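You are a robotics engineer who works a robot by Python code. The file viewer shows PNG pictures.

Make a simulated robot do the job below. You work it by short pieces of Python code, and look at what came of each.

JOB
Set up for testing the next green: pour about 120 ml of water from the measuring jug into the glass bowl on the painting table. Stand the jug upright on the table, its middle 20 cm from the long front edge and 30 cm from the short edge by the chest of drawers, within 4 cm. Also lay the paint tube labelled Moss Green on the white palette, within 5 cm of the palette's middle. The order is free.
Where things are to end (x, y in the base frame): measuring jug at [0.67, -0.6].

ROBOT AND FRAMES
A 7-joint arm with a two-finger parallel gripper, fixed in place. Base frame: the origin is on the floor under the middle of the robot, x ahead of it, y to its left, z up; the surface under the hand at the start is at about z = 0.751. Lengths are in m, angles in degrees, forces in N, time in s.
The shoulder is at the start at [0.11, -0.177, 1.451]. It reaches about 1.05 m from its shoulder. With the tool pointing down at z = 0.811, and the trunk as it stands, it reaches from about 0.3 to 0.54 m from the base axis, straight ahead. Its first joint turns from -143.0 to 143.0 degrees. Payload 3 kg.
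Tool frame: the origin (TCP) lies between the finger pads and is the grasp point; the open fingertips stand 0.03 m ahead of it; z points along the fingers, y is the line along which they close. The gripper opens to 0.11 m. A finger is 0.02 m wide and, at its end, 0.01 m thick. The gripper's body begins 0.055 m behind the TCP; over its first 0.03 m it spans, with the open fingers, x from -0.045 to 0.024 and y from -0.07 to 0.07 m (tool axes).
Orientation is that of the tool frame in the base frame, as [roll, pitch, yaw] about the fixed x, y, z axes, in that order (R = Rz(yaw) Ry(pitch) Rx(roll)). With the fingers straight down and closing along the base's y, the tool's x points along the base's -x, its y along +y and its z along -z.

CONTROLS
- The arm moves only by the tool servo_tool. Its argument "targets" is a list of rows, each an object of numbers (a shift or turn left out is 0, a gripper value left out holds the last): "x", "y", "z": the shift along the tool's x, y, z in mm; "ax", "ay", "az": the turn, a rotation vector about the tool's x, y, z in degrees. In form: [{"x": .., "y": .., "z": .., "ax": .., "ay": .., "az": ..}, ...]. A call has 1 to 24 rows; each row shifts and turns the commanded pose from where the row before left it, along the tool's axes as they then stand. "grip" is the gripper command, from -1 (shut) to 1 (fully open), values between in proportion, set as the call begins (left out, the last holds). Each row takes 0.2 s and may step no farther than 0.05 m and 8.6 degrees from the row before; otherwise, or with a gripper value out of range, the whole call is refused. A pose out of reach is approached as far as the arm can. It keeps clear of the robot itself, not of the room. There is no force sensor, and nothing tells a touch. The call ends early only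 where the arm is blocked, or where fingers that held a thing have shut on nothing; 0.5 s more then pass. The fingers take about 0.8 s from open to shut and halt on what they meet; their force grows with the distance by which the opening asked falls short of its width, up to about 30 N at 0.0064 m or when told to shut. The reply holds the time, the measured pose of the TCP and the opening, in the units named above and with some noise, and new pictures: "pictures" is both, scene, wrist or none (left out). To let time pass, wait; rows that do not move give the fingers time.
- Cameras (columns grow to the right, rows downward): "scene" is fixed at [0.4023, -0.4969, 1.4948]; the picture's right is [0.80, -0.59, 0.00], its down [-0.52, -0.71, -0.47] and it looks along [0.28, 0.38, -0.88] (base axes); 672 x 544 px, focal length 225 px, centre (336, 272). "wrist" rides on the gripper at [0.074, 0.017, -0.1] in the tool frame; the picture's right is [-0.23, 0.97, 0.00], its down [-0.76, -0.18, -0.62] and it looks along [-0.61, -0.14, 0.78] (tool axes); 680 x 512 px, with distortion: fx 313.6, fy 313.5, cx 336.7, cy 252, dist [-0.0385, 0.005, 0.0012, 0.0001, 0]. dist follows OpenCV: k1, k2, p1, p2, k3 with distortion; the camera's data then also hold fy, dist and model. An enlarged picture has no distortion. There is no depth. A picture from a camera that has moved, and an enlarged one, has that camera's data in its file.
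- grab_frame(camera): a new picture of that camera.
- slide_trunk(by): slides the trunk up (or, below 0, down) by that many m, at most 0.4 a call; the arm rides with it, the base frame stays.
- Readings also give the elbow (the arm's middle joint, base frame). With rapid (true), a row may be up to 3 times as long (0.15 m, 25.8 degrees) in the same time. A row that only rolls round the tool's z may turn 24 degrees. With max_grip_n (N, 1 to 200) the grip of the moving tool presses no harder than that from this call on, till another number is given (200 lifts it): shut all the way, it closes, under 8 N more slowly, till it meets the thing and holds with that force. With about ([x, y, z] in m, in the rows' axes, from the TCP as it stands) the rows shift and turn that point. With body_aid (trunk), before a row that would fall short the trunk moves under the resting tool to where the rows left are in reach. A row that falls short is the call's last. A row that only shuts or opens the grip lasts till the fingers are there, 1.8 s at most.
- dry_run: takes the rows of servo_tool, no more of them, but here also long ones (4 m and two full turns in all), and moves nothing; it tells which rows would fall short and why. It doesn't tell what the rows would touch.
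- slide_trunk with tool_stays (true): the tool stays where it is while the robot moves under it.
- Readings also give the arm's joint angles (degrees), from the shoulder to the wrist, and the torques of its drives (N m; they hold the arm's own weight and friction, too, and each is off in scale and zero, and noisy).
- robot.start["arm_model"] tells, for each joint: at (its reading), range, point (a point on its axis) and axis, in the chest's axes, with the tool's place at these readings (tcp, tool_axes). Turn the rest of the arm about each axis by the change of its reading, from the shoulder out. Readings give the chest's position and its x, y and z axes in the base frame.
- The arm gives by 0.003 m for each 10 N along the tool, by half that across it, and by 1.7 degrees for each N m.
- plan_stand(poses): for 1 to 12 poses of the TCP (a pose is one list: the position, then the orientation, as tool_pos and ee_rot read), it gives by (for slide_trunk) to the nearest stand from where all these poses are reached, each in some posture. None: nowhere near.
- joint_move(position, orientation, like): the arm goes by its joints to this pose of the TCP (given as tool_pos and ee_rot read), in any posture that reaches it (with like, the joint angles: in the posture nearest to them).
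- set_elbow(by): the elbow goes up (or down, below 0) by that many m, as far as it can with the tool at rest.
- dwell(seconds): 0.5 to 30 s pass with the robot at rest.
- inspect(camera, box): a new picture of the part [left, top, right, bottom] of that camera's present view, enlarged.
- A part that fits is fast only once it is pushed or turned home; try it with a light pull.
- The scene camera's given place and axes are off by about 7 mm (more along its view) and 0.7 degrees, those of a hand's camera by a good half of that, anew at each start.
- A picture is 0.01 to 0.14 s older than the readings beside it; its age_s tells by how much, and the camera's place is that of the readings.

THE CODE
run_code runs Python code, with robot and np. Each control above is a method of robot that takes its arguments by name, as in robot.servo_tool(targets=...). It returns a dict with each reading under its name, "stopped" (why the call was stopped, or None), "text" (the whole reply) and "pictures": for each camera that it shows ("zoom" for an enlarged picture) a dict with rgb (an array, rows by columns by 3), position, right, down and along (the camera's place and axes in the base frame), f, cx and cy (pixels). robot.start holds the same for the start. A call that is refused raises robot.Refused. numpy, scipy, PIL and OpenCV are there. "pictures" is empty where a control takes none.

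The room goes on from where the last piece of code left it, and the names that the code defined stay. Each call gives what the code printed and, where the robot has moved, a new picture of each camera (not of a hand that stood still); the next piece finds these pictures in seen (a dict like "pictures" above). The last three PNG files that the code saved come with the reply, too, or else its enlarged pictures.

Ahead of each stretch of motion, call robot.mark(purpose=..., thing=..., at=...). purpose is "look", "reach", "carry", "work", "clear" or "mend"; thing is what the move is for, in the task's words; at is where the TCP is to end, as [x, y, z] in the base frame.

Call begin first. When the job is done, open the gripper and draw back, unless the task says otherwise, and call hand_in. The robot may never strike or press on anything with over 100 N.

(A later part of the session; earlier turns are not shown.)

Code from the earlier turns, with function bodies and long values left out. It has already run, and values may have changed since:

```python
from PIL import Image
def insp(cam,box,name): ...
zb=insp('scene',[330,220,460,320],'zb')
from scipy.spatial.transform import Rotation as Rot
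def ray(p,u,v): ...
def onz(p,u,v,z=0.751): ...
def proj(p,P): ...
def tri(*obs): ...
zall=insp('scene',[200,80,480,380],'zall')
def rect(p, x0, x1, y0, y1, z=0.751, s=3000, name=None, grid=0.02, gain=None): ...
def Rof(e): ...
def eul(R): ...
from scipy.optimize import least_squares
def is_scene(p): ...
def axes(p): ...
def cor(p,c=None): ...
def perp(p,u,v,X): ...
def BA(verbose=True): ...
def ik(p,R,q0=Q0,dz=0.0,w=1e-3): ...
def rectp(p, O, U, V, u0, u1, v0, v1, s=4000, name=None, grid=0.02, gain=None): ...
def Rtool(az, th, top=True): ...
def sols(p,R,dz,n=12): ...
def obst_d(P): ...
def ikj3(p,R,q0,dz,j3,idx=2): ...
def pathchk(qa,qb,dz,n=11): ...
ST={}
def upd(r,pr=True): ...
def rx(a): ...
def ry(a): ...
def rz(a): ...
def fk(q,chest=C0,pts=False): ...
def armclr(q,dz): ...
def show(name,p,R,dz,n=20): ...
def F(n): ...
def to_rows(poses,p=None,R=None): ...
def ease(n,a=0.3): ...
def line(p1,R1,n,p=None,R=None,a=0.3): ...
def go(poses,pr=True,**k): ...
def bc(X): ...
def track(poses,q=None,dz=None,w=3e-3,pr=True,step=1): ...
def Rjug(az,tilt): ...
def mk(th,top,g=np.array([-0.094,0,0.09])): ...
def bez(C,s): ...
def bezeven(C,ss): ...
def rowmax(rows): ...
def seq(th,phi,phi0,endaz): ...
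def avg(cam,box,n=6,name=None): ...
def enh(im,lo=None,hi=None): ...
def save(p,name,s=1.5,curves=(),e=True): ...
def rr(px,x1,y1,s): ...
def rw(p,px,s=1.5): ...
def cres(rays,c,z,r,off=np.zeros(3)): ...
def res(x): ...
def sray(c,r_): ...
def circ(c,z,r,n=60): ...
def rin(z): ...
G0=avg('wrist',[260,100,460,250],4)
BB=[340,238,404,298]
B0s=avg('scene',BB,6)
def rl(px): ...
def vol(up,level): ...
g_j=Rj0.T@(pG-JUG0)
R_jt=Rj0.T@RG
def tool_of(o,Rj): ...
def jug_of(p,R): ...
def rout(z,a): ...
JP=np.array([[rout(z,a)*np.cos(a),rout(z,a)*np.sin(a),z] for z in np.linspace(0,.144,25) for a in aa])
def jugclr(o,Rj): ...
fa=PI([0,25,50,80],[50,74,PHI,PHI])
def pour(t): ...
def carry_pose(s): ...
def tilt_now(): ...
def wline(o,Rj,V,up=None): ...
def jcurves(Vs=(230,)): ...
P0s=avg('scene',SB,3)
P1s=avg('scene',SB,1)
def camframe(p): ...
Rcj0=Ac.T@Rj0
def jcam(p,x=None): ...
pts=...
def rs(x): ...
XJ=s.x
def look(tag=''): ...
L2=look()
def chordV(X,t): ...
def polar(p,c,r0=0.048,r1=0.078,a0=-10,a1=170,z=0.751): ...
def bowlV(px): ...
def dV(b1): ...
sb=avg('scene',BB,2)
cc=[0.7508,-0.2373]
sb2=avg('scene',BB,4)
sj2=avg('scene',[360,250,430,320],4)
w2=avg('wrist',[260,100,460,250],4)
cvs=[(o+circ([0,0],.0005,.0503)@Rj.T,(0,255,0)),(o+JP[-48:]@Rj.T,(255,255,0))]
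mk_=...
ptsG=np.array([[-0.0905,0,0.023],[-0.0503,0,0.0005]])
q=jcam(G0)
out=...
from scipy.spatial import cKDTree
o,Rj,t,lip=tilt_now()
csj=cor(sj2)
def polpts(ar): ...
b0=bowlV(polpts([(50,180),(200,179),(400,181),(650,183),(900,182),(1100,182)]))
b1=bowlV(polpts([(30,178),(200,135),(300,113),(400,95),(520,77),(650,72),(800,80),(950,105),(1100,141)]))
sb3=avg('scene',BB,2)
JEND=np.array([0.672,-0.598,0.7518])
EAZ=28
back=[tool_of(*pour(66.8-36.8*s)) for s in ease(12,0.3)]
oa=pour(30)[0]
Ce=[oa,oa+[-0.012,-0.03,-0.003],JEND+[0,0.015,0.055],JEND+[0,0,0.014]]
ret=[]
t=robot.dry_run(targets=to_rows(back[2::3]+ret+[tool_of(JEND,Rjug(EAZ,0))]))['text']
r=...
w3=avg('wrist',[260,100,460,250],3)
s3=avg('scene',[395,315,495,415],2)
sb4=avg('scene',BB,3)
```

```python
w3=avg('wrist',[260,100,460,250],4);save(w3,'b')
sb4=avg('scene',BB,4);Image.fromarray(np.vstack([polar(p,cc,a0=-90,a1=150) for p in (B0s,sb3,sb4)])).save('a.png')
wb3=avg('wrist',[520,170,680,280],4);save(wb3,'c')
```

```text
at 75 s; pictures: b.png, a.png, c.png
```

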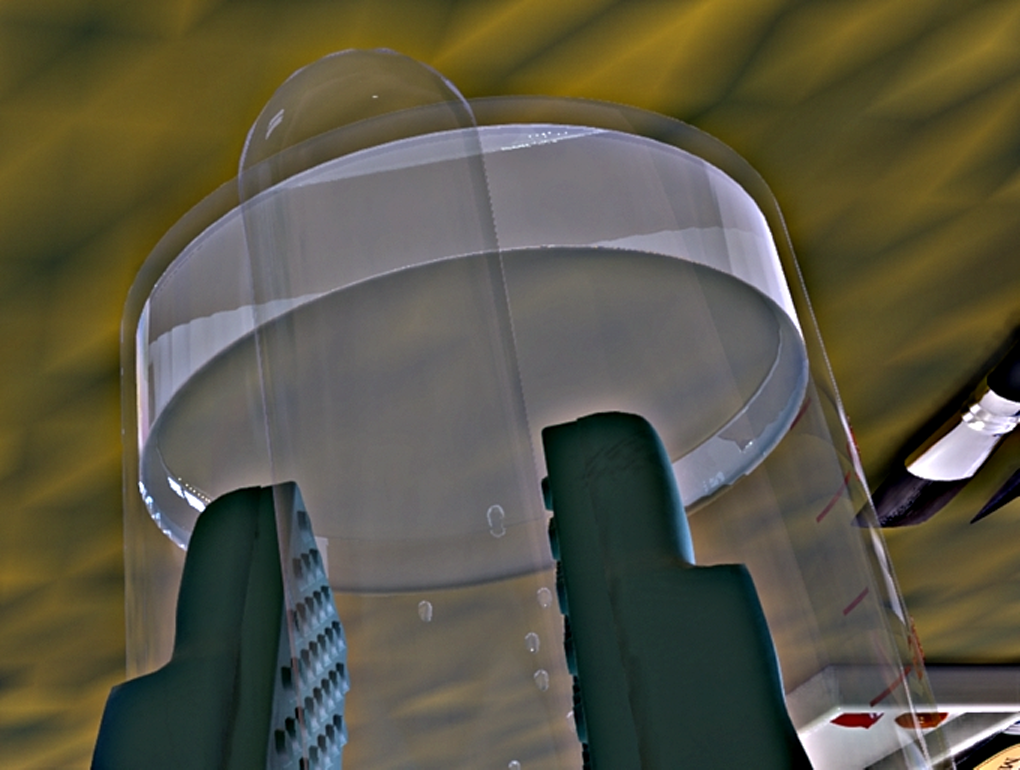

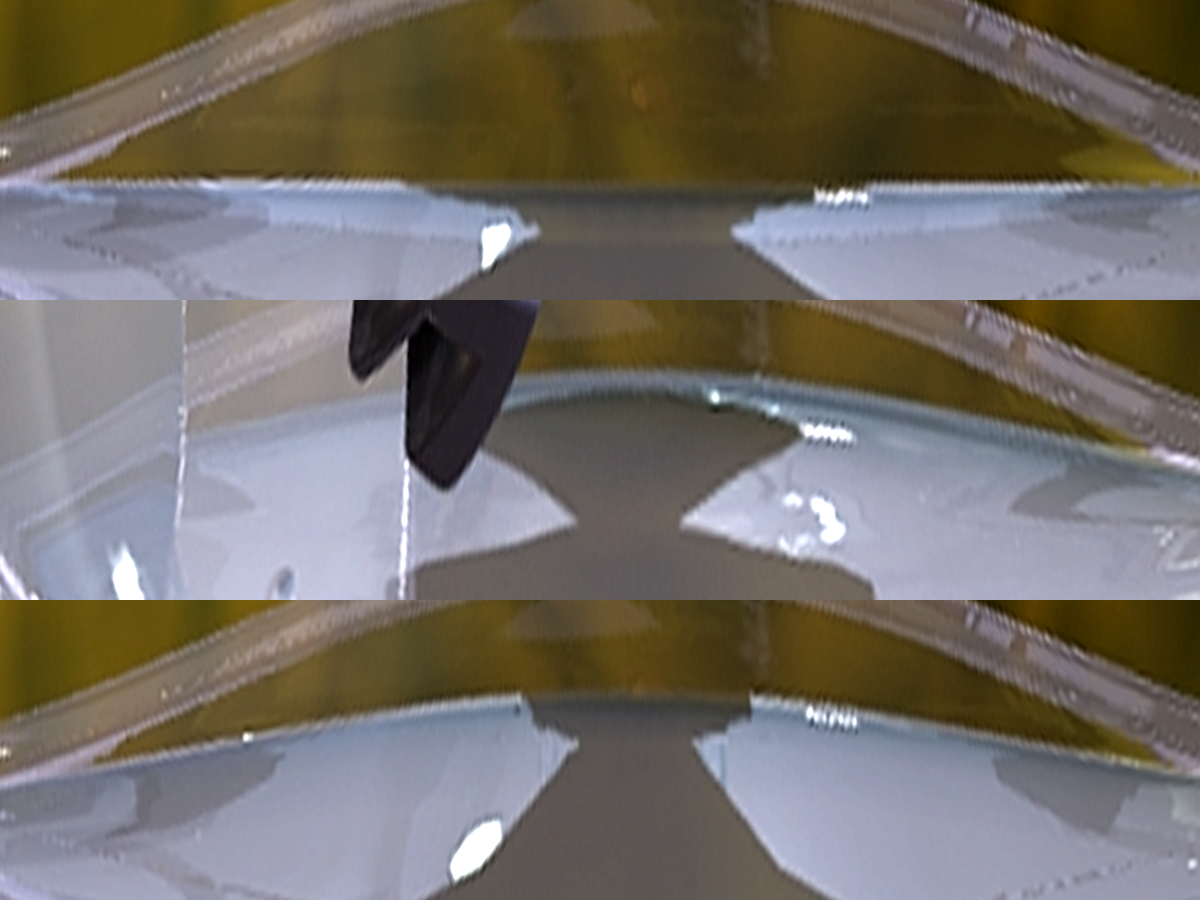

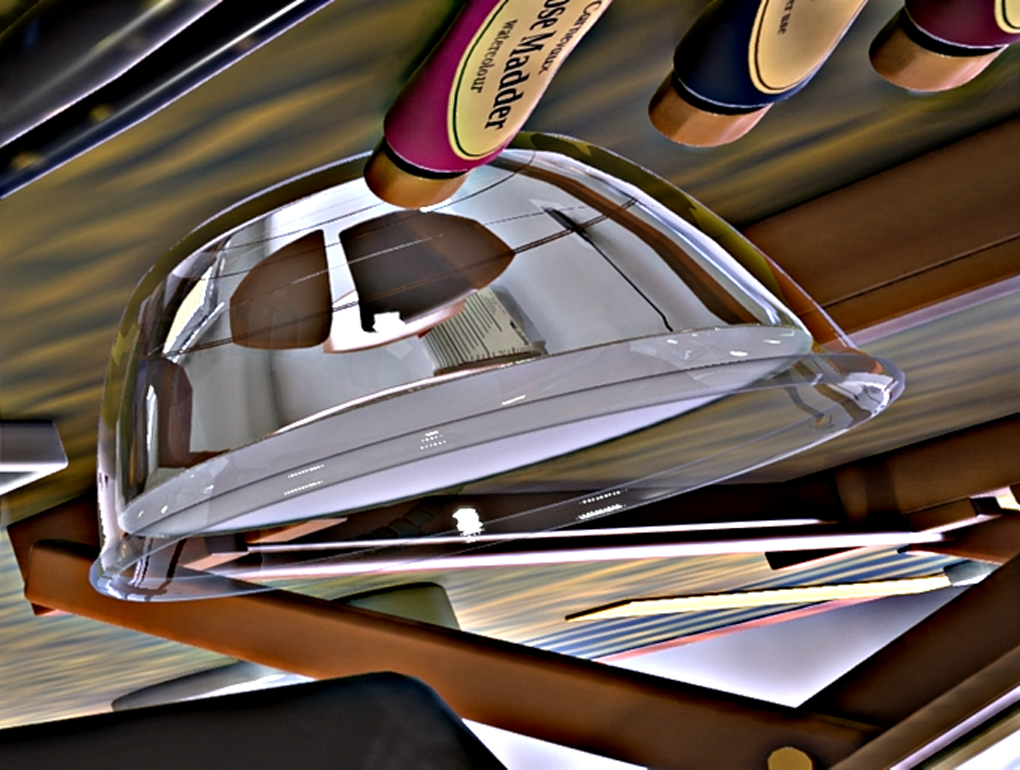

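```python
b2=bowlV(polpts([(30,179),(130,160),(250,136),(380,111),(500,96),(650,92),(770,96),(900,110),(1020,136),(1150,163)]));print(b0,b2,dV(b2))
def jugV(p,wb,wt,x0=None):
    def rs(x):
        q=jcam(p,x);R_=lambda P:[ray(q,(u+.5)/1.5-.5,(v+.5)/1.5-.5) for u,v in P]
        # surface may lean against the jug
        Rs=Rot.from_rotvec([x[7],x[8],0]).as_matrix();c=np.array([0,0,x[6]])
        rays=[(Rs.T@(o-c)+c,Rs.T@d) for o,d in R_(wt)]
        return np.r_[cres(R_(wb),np.zeros(2),.0035,.0489),cres(rays,np.zeros(2),x[6],rin(x[6])-.0003),(x[3:6]-x0[3:6])*0.05,(x[:3]-x0[:3])*0.05]
    s=least_squares(rs,np.r_[x0[:6],.025,0,0]);return s.x,np.abs(s.fun).max(),vol(np.array([0,0,1.]),s.x[6])
print(jugV(G0,pts['wb'],pts['wt'],XJ))
d=np.radians(1.3);X1=XJ.copy();X1[3:6]+=[0,d,0];X1[:3]+=Rcj0@(g_j-ry(d)@g_j)
print(jugV(w3,[(147,300),(242,204),(350,155),(478,127),(550,123),(650,137),(745,188)],[(138,475),(165,410),(255,328),(380,275),(498,251),(600,247),(700,263),(775,302),(809,370),(750,473),(450,587),(370,592),(165,532)],X1))
```

```text
(array([0.7961, 0.0563]), np.float64(7.593246565939469e-05)) (array([0.8056, 0.0587]), np.float64(0.0004560753565037968)) 98.15129398693065
(array([-0.0018, -0.0013,  0.0014,  0.0038, -0.0004,  0.    ,  0.0349,  0.0046, -0.0005]), np.float64(0.0006007575782648246), np.float64(236.51301832208296))
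(array([-0.0054, -0.0036, -0.0004,  0.0026,  0.022 ,  0.    ,  0.0228, -0.0169, -0.0153]), np.float64(0.00042683440531220406), np.float64(142.87270973963356))
at 75 s; pictures: none, as the robot has not moved
```

```python
PB0=polar(B0s,cc,a0=-90,a1=150).astype(float)
def edge(p):
    D=(polar(p,cc,a0=-90,a1=150).astype(float)-PB0)[:,600:700,2].mean(1);D=D-np.median(D[5:25])
    i=25+np.argmax(D[25:]>35);return i-1+(35-D[i-1])/(D[i]-D[i-1])
print([round(edge(p),1) for p in (P1s,L2[1],sb,sb2,sb3,sb4)])
fw=ret[-2::-1]+[tool_of(*pour(30))]
up2=[tool_of(*pour(30+33*s)) for s in ease(14,0.4)]
t=robot.dry_run(targets=to_rows(fw[1::2]+up2[1::2]+[tool_of(*pour(67)),tool_of(*pour(72))]))['text'];print(t,rowmax(to_rows(fw+up2)))
if t.startswith('every'):
    robot.mark(purpose='mend',thing='measuring jug',at=[float(v) for v in up2[-1][0]])
    r=go(fw,pr=False)
    if not r['stopped']: r=go(up2)
    print(tilt_now()[2:])
    w4=avg('wrist',[260,100,460,250],2);Image.fromarray(np.hstack([enh(w2['rgb']),enh(w4['rgb'])])).save('b.png')
    sb5=avg('scene',BB,1,'a');print(edge(sb5))
```

```text
[np.float64(121.5), np.float64(79.7), np.float64(72.5), np.float64(70.2), np.float64(68.0), np.float64(102.6)]
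every row is in reach (np.float64(21.176854873699103), np.float64(6.332431699810962))
err [ 0.     -0.      0.0007] [ 0.41 -0.3   0.18]
stopped: None
time_s: 82.3
tool_pos: [0.7184, -0.3924, 0.9706]
ee_rot: [179.9, -28.5, -94.7]
finger_gap: 0.0218
joint angles: [-35.8, 25.4, 29.4, 5.6, -15.5, -32.0, -109.3]
joint torques: [-0.59, 17.99, 3.37, 8.95, -1.27, 0.75, -0.1]
elbow: [0.5277, -0.1843, 1.172]
joints allow a turn about the tool's z of: [280.0, -60.0]
trunk travel left (down, up): [-0.688, 0.202]
chest position: [0.0034, -0.0025, 1.2957]
chest axes: [[1.0, 0.0001, -0.0025], [-0.0001, 1.0, 0.0016], [0.0025, -0.0016, 1.0]]
clr (np.float64(0.182), 14)
err [ 0.0001  0.0012 -0.0004] [-0.06  0.2  -0.26]
(np.float64(63.200282554883216), array([ 0.727 , -0.2728,  0.846 ]))
101.13636363636364
at 83 s; pictures: scene, wrist, b.png, a.png
```

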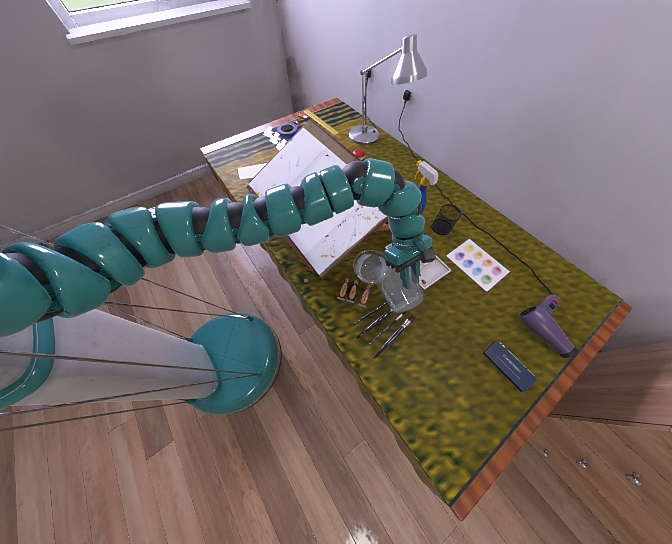

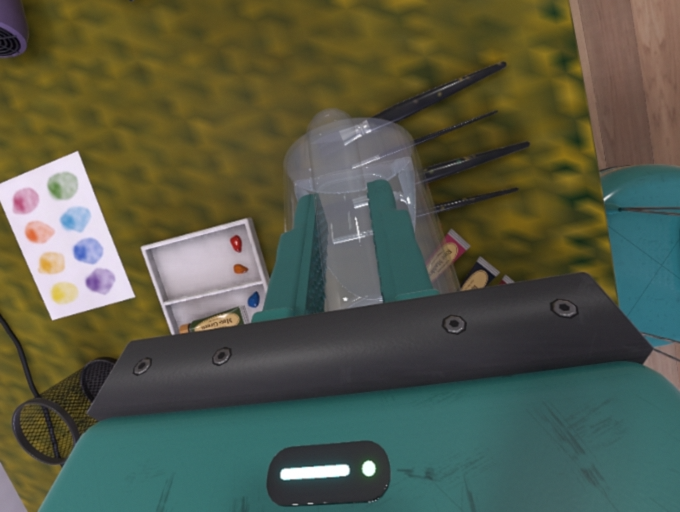

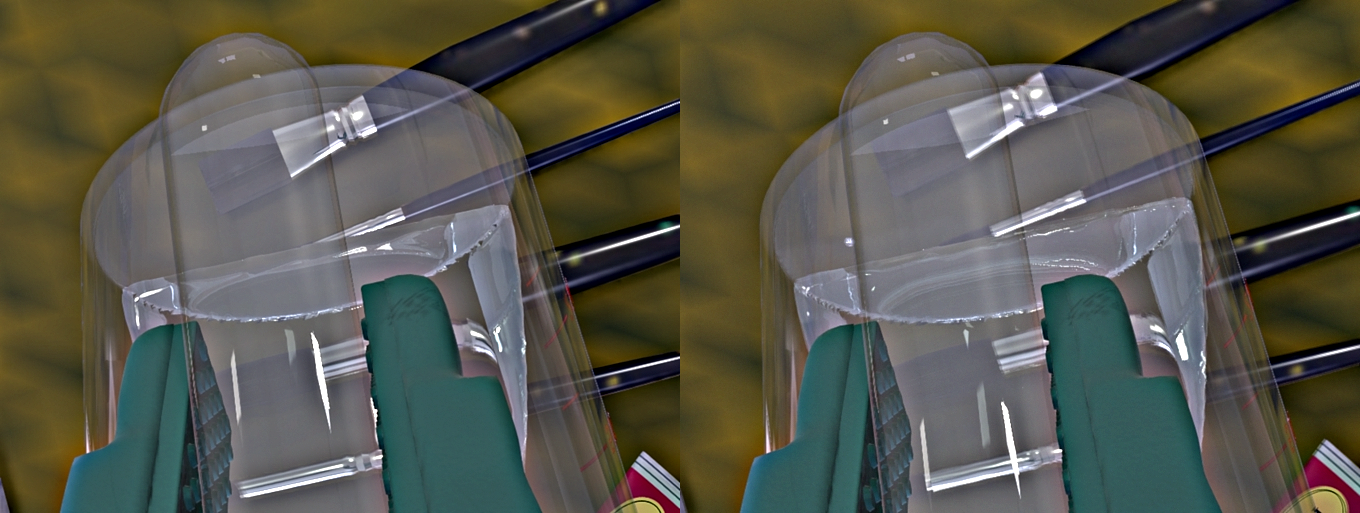

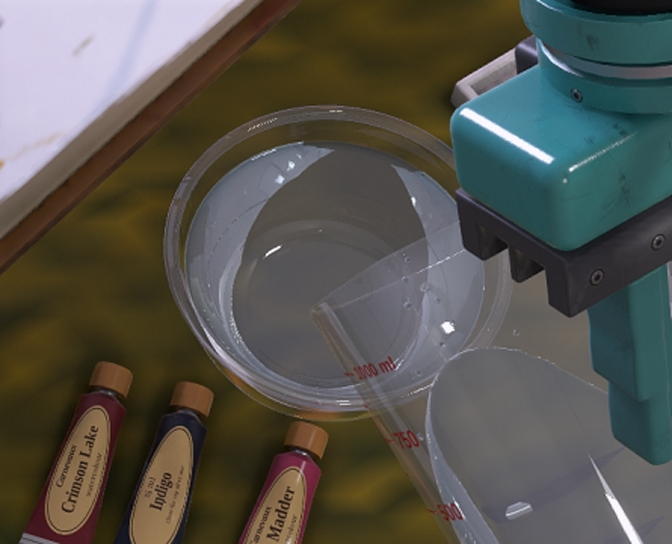

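```python
robot.mark(purpose='work',thing='measuring jug',at=[float(v) for v in tool_of(*pour(69.3))[0]])
r=go([tool_of(*pour(63.2+6.1*s)) for s in ease(10,0.3)],pr=False);print(tilt_now()[2:]);t0=r['time_s']
done=False
for i in range(14):
    p=avg('scene',BB,1);e=edge(p);print(round(ST['r']['time_s']-t0,1),round(e,1),round(tilt_now()[2],1))
    if e<=47.5 and i>0: done=True;break
    if ST['r']['time_s']-t0>9: break
    upd(robot.dwell(seconds=0.5),False)
if done:
    r=go([tool_of(*pour(69.3-9.3*s)) for s in ease(6,0.3)],pr=False)
Image.fromarray(p['rgb']).save('a.png');sb6=p
```

```text
err [ 0.0007  0.0002 -0.0005] [-0.06  0.1   0.08]
(np.float64(69.39999999999999), array([ 0.7287, -0.2731,  0.8415]))
0.0 63.5 69.4
0.7 57.0 69.4
1.3 53.9 69.4
2.0 51.5 69.4
2.7 49.5 69.4
3.3 48.4 69.4
4.0 47.0 69.4
err [0.0004 0.0009 0.0026] [-0.2  0.4 -0. ]
at 91 s; pictures: scene, wrist, a.png
```

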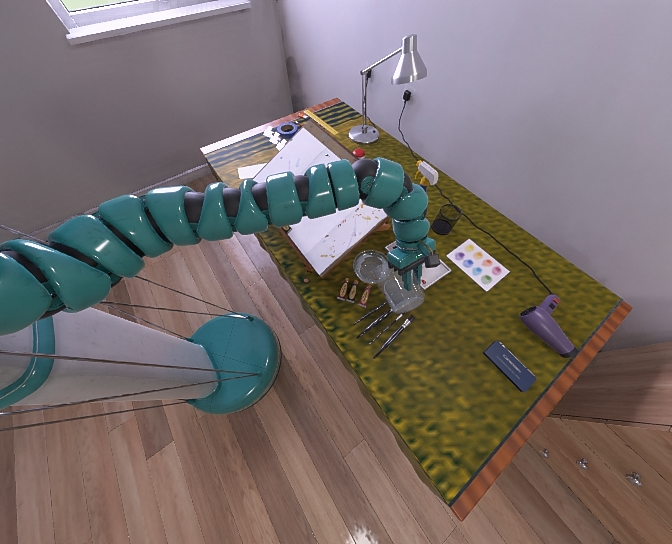

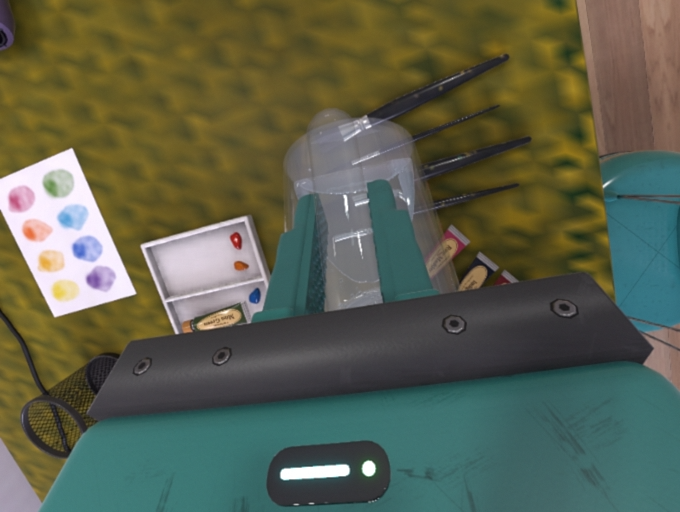

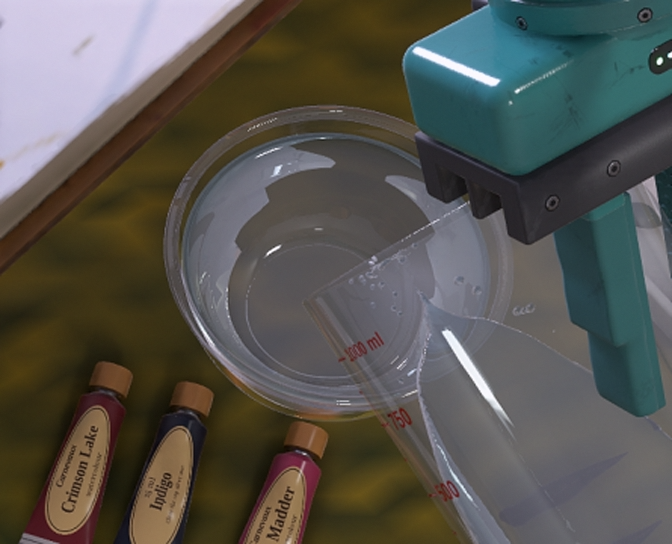

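```python
sb7=avg('scene',BB,3);print(edge(sb7));Image.fromarray(np.vstack([polar(p,cc,a0=-90,a1=150) for p in (B0s,sb4,sb7)])).save('a.png')
```

```text
46.00959079283888
at 91 s; pictures: a.png
```

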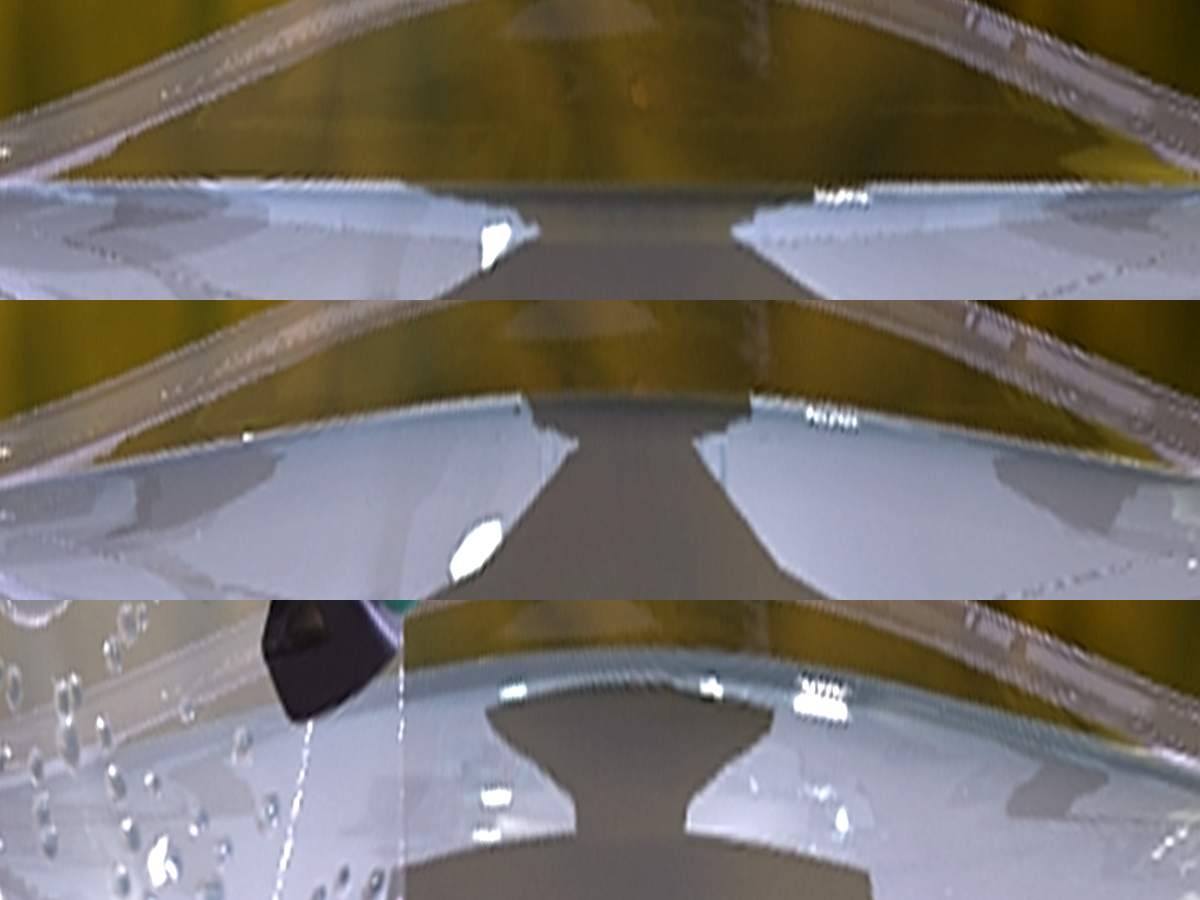

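```python
back=[tool_of(*pour(60-30*s)) for s in ease(9,0.3)]
dR=ry(np.radians(1.3));g_j=g_j.copy();R_jt=dR.T@R_jt
Ce=[oa,oa+[-0.012,-0.03,-0.003],JEND+[0,0.015,0.055],JEND+[0,0,0.008]]
ret=[tool_of(bezeven(Ce,[s])[0][0],Rjug(float(fa(30))+(EAZ-float(fa(30)))*(1-(1-s)**1.5),31.3*max(0,1-s/0.75)**1.3)) for s in ease(18,0.3)]
t=robot.dry_run(targets=to_rows(back[2::3]+ret+[tool_of(JEND,Rjug(EAZ,0))]))['text'];print(t,rowmax(to_rows(back+ret)))
if t.startswith('every'):
    robot.mark(purpose='carry',thing='measuring jug',at=[float(v) for v in tool_of(JEND,Rjug(EAZ,0))[0]])
    r=go(back,pr=False)
    if not r['stopped']: r=go(ret)
print(tilt_now())
w5=avg('wrist',[260,100,460,250],4);save(w5,'b')
sb8=avg('scene',BB,4);Image.fromarray(np.vstack([polar(p,cc,a0=-90,a1=150) for p in (B0s,sb4,sb8)])).save('a.png')
```

```text
every row is in reach (np.float64(21.795489808951682), np.float64(6.427532981451169))
err [ 0.001  -0.0007 -0.0014] [-0.02 -0.4  -0.22]
stopped: None
time_s: 97.8
tool_pos: [0.5863, -0.6418, 0.852]
ee_rot: [-179.8, 36.2, -152.2]
finger_gap: 0.0218
joint angles: [27.3, 29.2, 21.1, -5.3, 39.0, -25.2, -110.4]
joint torques: [-0.46, 22.42, -1.23, 7.51, 1.84, -1.05, 0.02]
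elbow: [0.3766, -0.5356, 1.1566]
joints allow a turn about the tool's z of: [280.0, -90.0]
trunk travel left (down, up): [-0.688, 0.202]
chest position: [0.0011, -0.004, 1.2984]
chest axes: [[1.0, 0.0, -0.0018], [0.0, 1.0, 0.0032], [0.0018, -0.0032, 1.0]]
clr (np.float64(0.169), 14)
err [-0.0033  0.0011 -0.001 ] [ 0.22 -0.2   0.16]
(array([ 0.6692, -0.5972,  0.7591]), array([[ 0.8851, -0.4655, -0.0037],
       [ 0.4655,  0.8851, -0.0004],
       [ 0.0035, -0.0014,  1.    ]]), np.float64(0.21570456356987672), array([ 0.7319, -0.564 ,  0.9034]))
at 98 s; pictures: scene, wrist, b.png, a.png
```

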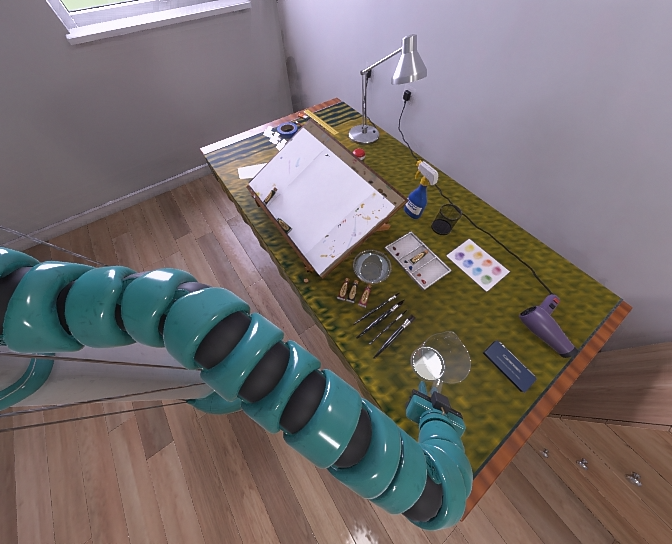

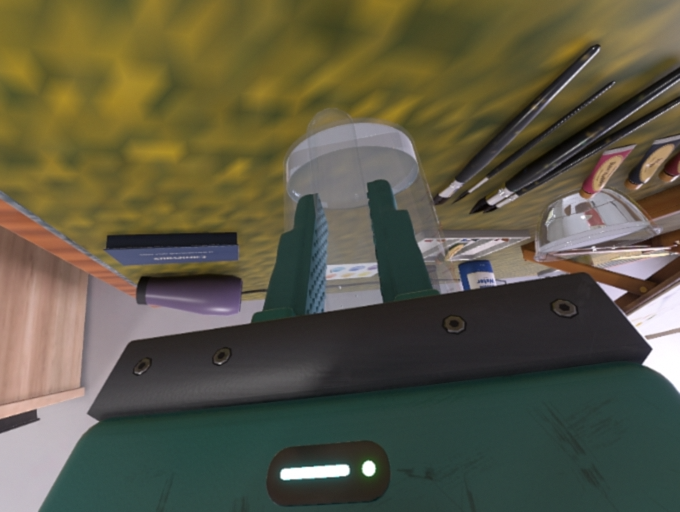

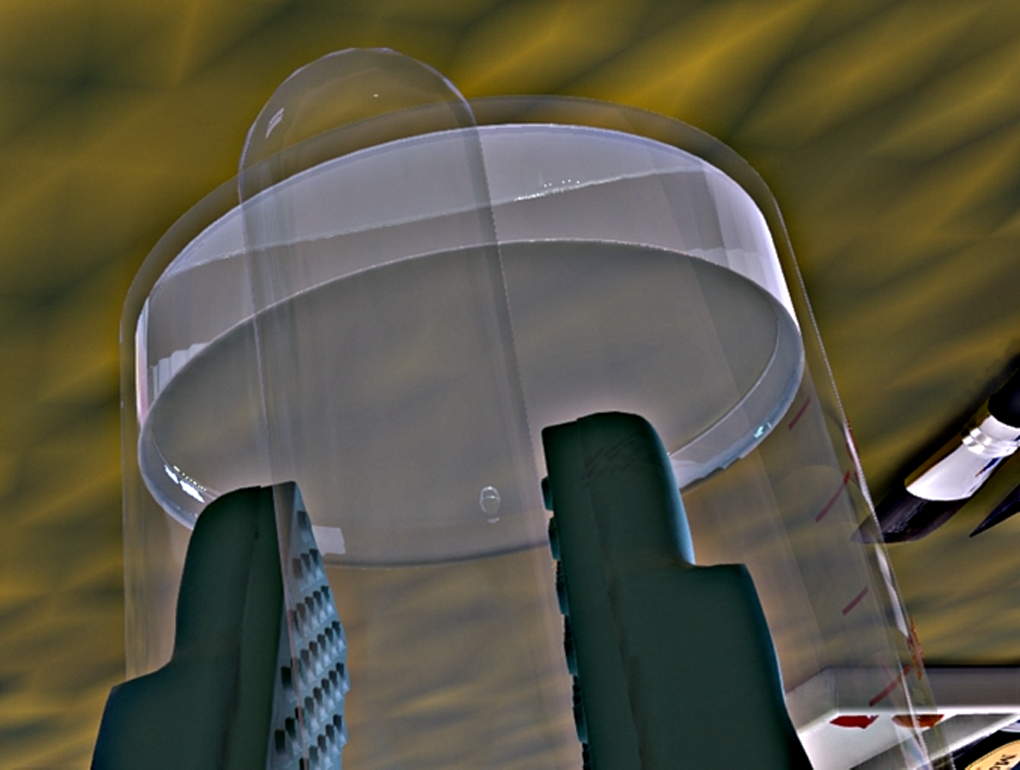

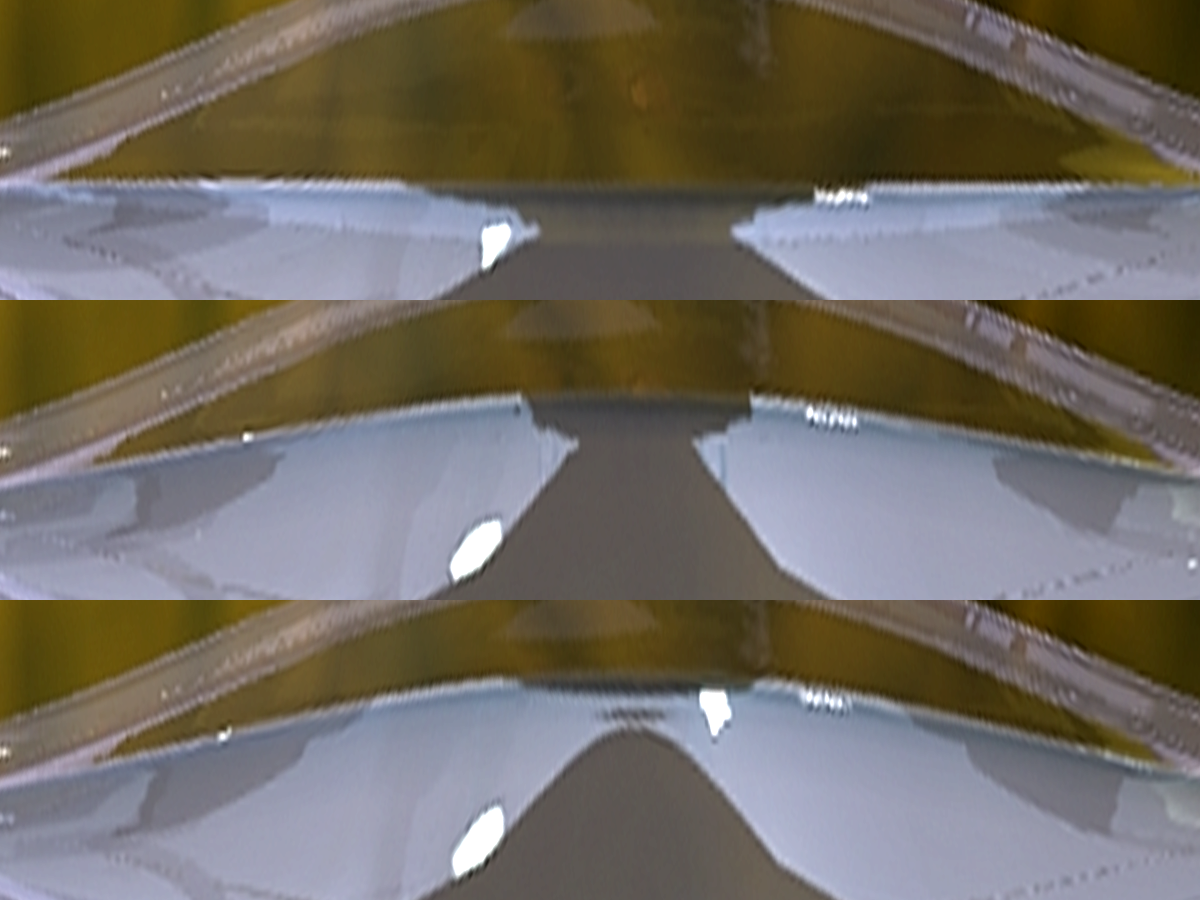

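```python
b3=bowlV(polpts([(30,179),(130,156),(225,133),(380,94),(500,77),(650,70),(770,78),(900,97),(1020,127),(1150,161)]));print(b3,dV(b3))
print(jugV(w5,[(147,300),(242,204),(350,155),(478,127),(550,123),(650,137),(745,188)],[(137,450),(165,388),(254,314),(380,266),(497,243),(600,240),(700,258),(775,298),(805,355),(750,452),(450,561),(370,566),(165,510)],X1))
```

```text
(array([0.8077, 0.0592]), np.float64(0.00032417725522330217)) 121.3120393964079
(array([-0.0055, -0.0035, -0.0005,  0.0018,  0.022 ,  0.    ,  0.0197,  0.0062,  0.0185]), np.float64(0.00027551661311775325), np.float64(119.58727097396337))
at 98 s; pictures: none, as the robot has not moved
```

```python
pe,Re=tool_of(np.array([0.671,-0.598,0.7510]),Rjug(EAZ,0))
r=go(line(pe,Re,5));print(tilt_now())
w6=avg('wrist',[260,100,460,250],2);Image.fromarray(np.hstack([enh(w5['rgb']),enh(w6['rgb'])])).save('b.png')
pc=ST['p']-0.10*ST['R'][:,2]+[-0.02,-0.01,0.01]
print(robot.dry_run(targets=to_rows(line(pc,Re,8)))['text'])
```

```text
stopped: None
time_s: 99.2
tool_pos: [0.5907, -0.6448, 0.8449]
ee_rot: [179.9, 36.1, -152.1]
finger_gap: 0.0218
joint angles: [29.9, 28.0, 19.0, -4.0, 40.7, -25.8, -108.1]
joint torques: [-1.15, 20.36, -0.08, 3.4, 1.53, -0.14, -0.1]
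elbow: [0.3769, -0.539, 1.1406]
joints allow a turn about the tool's z of: [280.0, -90.0]
trunk travel left (down, up): [-0.688, 0.202]
chest position: [0.0007, -0.0039, 1.2984]
chest axes: [[1.0, 0.0, -0.0015], [0.0, 1.0, 0.0031], [0.0015, -0.0031, 1.0]]
clr (np.float64(0.16), 14)
err [ 0.0021 -0.0019  0.0007] [-0.14 -0.1   0.08]
(array([ 0.6731, -0.5995,  0.7519]), array([[ 0.8828, -0.4697, -0.0002],
       [ 0.4697,  0.8828, -0.0033],
       [ 0.0017,  0.0028,  1.    ]]), np.float64(0.19012392267415554), array([ 0.7361, -0.5664,  0.896 ]))
every row is in reach
at 99 s; pictures: scene, wrist, b.png
```

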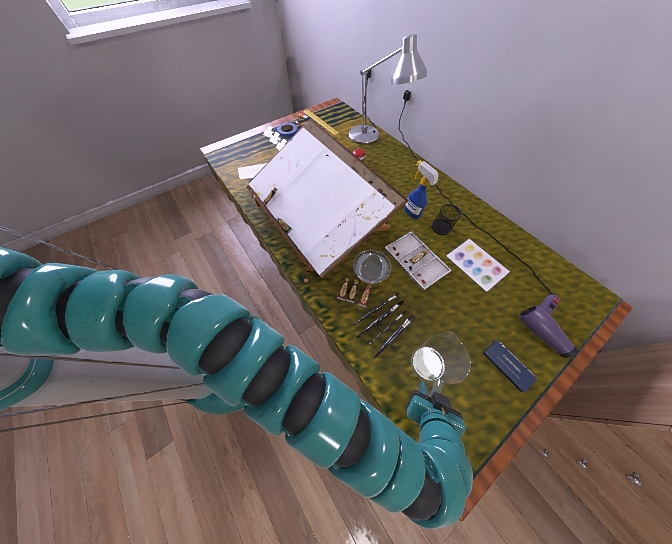

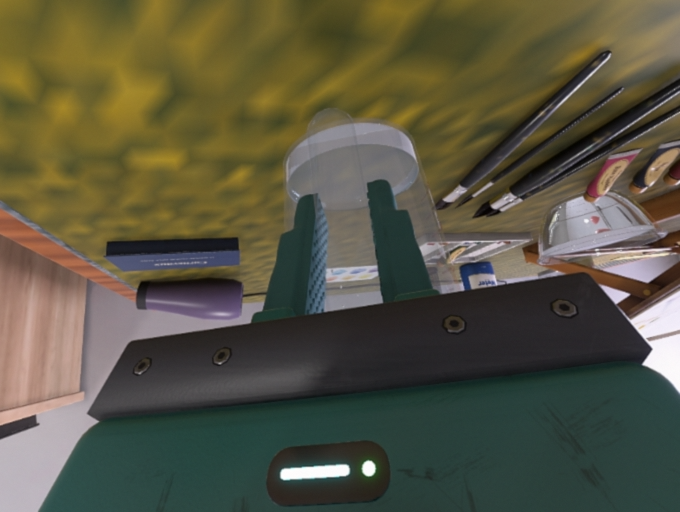

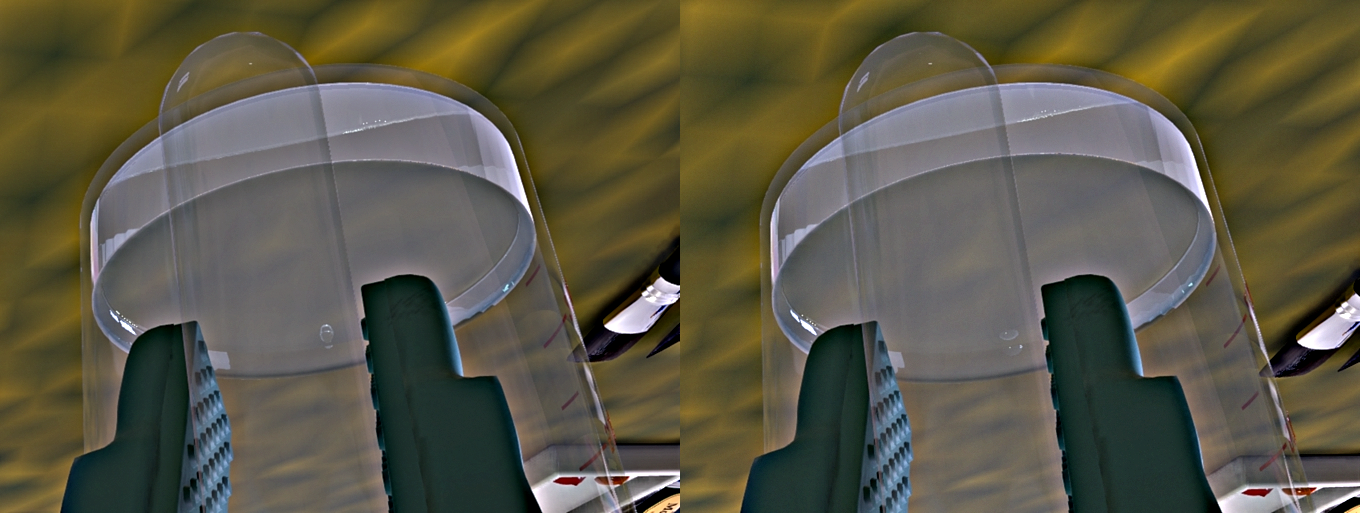

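```python
pc=ST['p']-0.11*ST['R'][:,2]+[-0.025,-0.013,0.01]
robot.mark(purpose='clear',thing='measuring jug',at=[float(v) for v in pc])
r=upd(robot.servo_tool(targets=[{'x':0}],grip=0.0),False);print(r['finger_gap'])
if r['finger_gap']>0.04: r=go(line(pc,Re,8),grip=1)
f1=avg('scene',[395,315,495,415],2);save(f1,'a',1.2,curves=[(circ([0.67,-0.60],0.7515,0.0503),(255,0,0))],e=False)
f2=avg('scene',[330,220,460,320],2);Image.fromarray(np.hstack([zb['rgb'],f2['rgb']])).save('b.png')
f3=avg('scene',[200,80,480,380],2);Image.fromarray(np.hstack([zall['rgb'],f3['rgb']])).save('c.png')
```

```text
0.055
stopped: None
time_s: 102.1
tool_pos: [0.5071, -0.6885, 0.9438]
ee_rot: [179.8, 35.8, -152.0]
finger_gap: 0.1097
joint angles: [24.5, 31.3, 28.9, -2.6, 30.2, -31.5, -110.9]
joint torques: [-0.66, 14.8, -1.75, 4.01, 1.32, -0.28, -0.06]
elbow: [0.3286, -0.5505, 1.2112]
joints allow a turn about the tool's z of: [280.0, -90.0]
trunk travel left (down, up): [-0.688, 0.202]
chest position: [0.003, -0.0042, 1.2941]
chest axes: [[1.0, 0.0, -0.0014], [0.0, 1.0, 0.0032], [0.0014, -0.0032, 1.0]]
clr (np.float64(0.26), 14)
err [-0.0014 -0.0002  0.    ] [-0.3  0.2  0. ]
at 102 s; pictures: scene, wrist, a.png, b.png, c.png
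```

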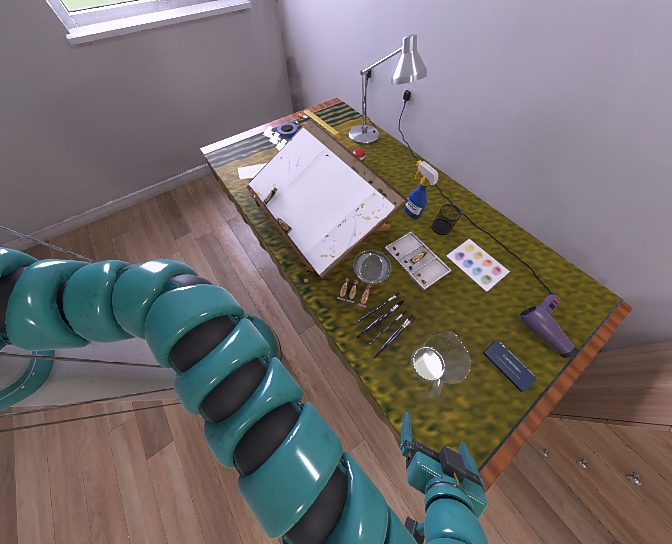

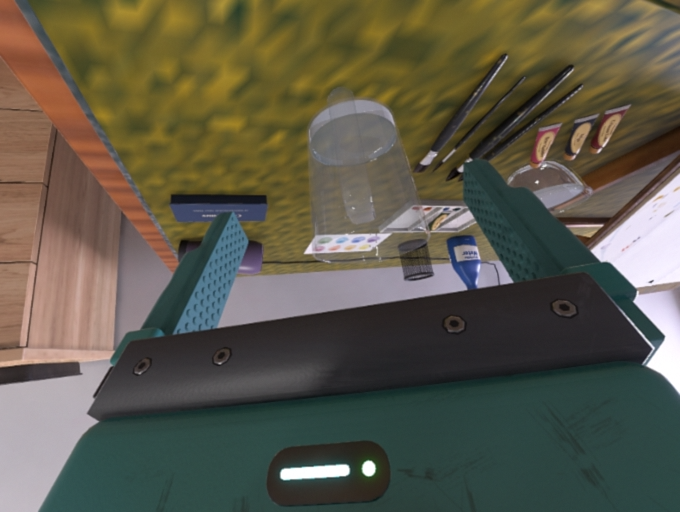

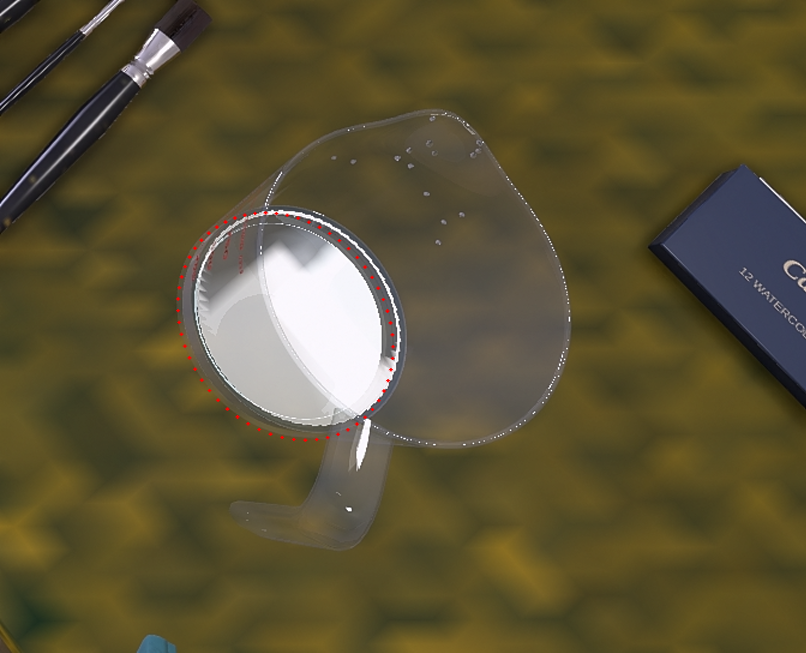

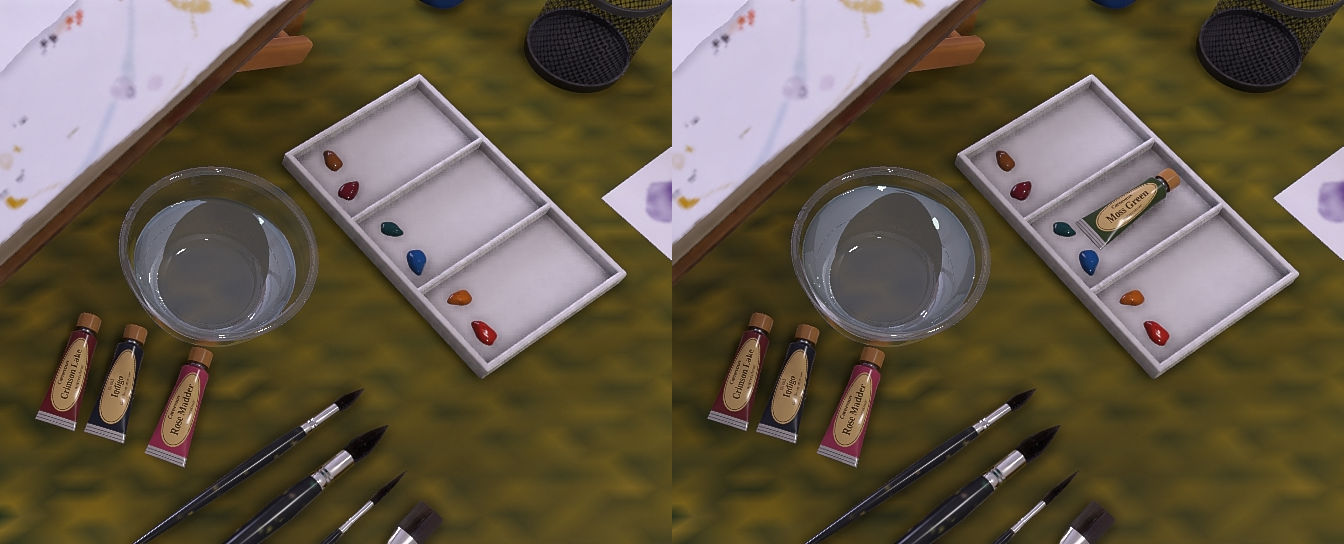

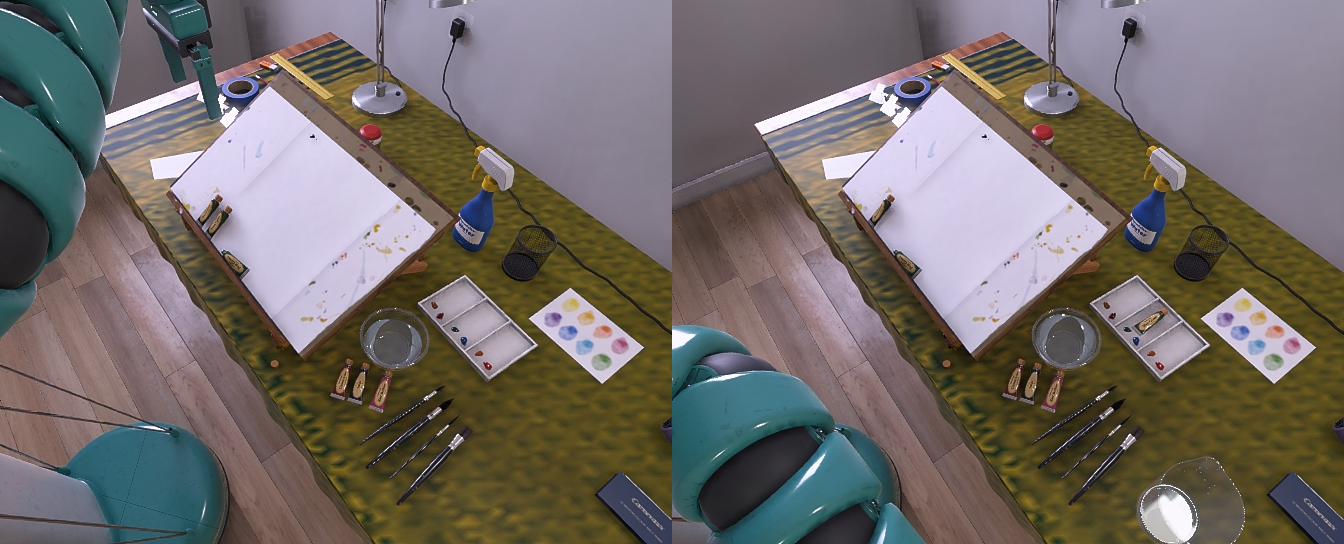

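Request:
hand_in()

```text
Handed in.
```

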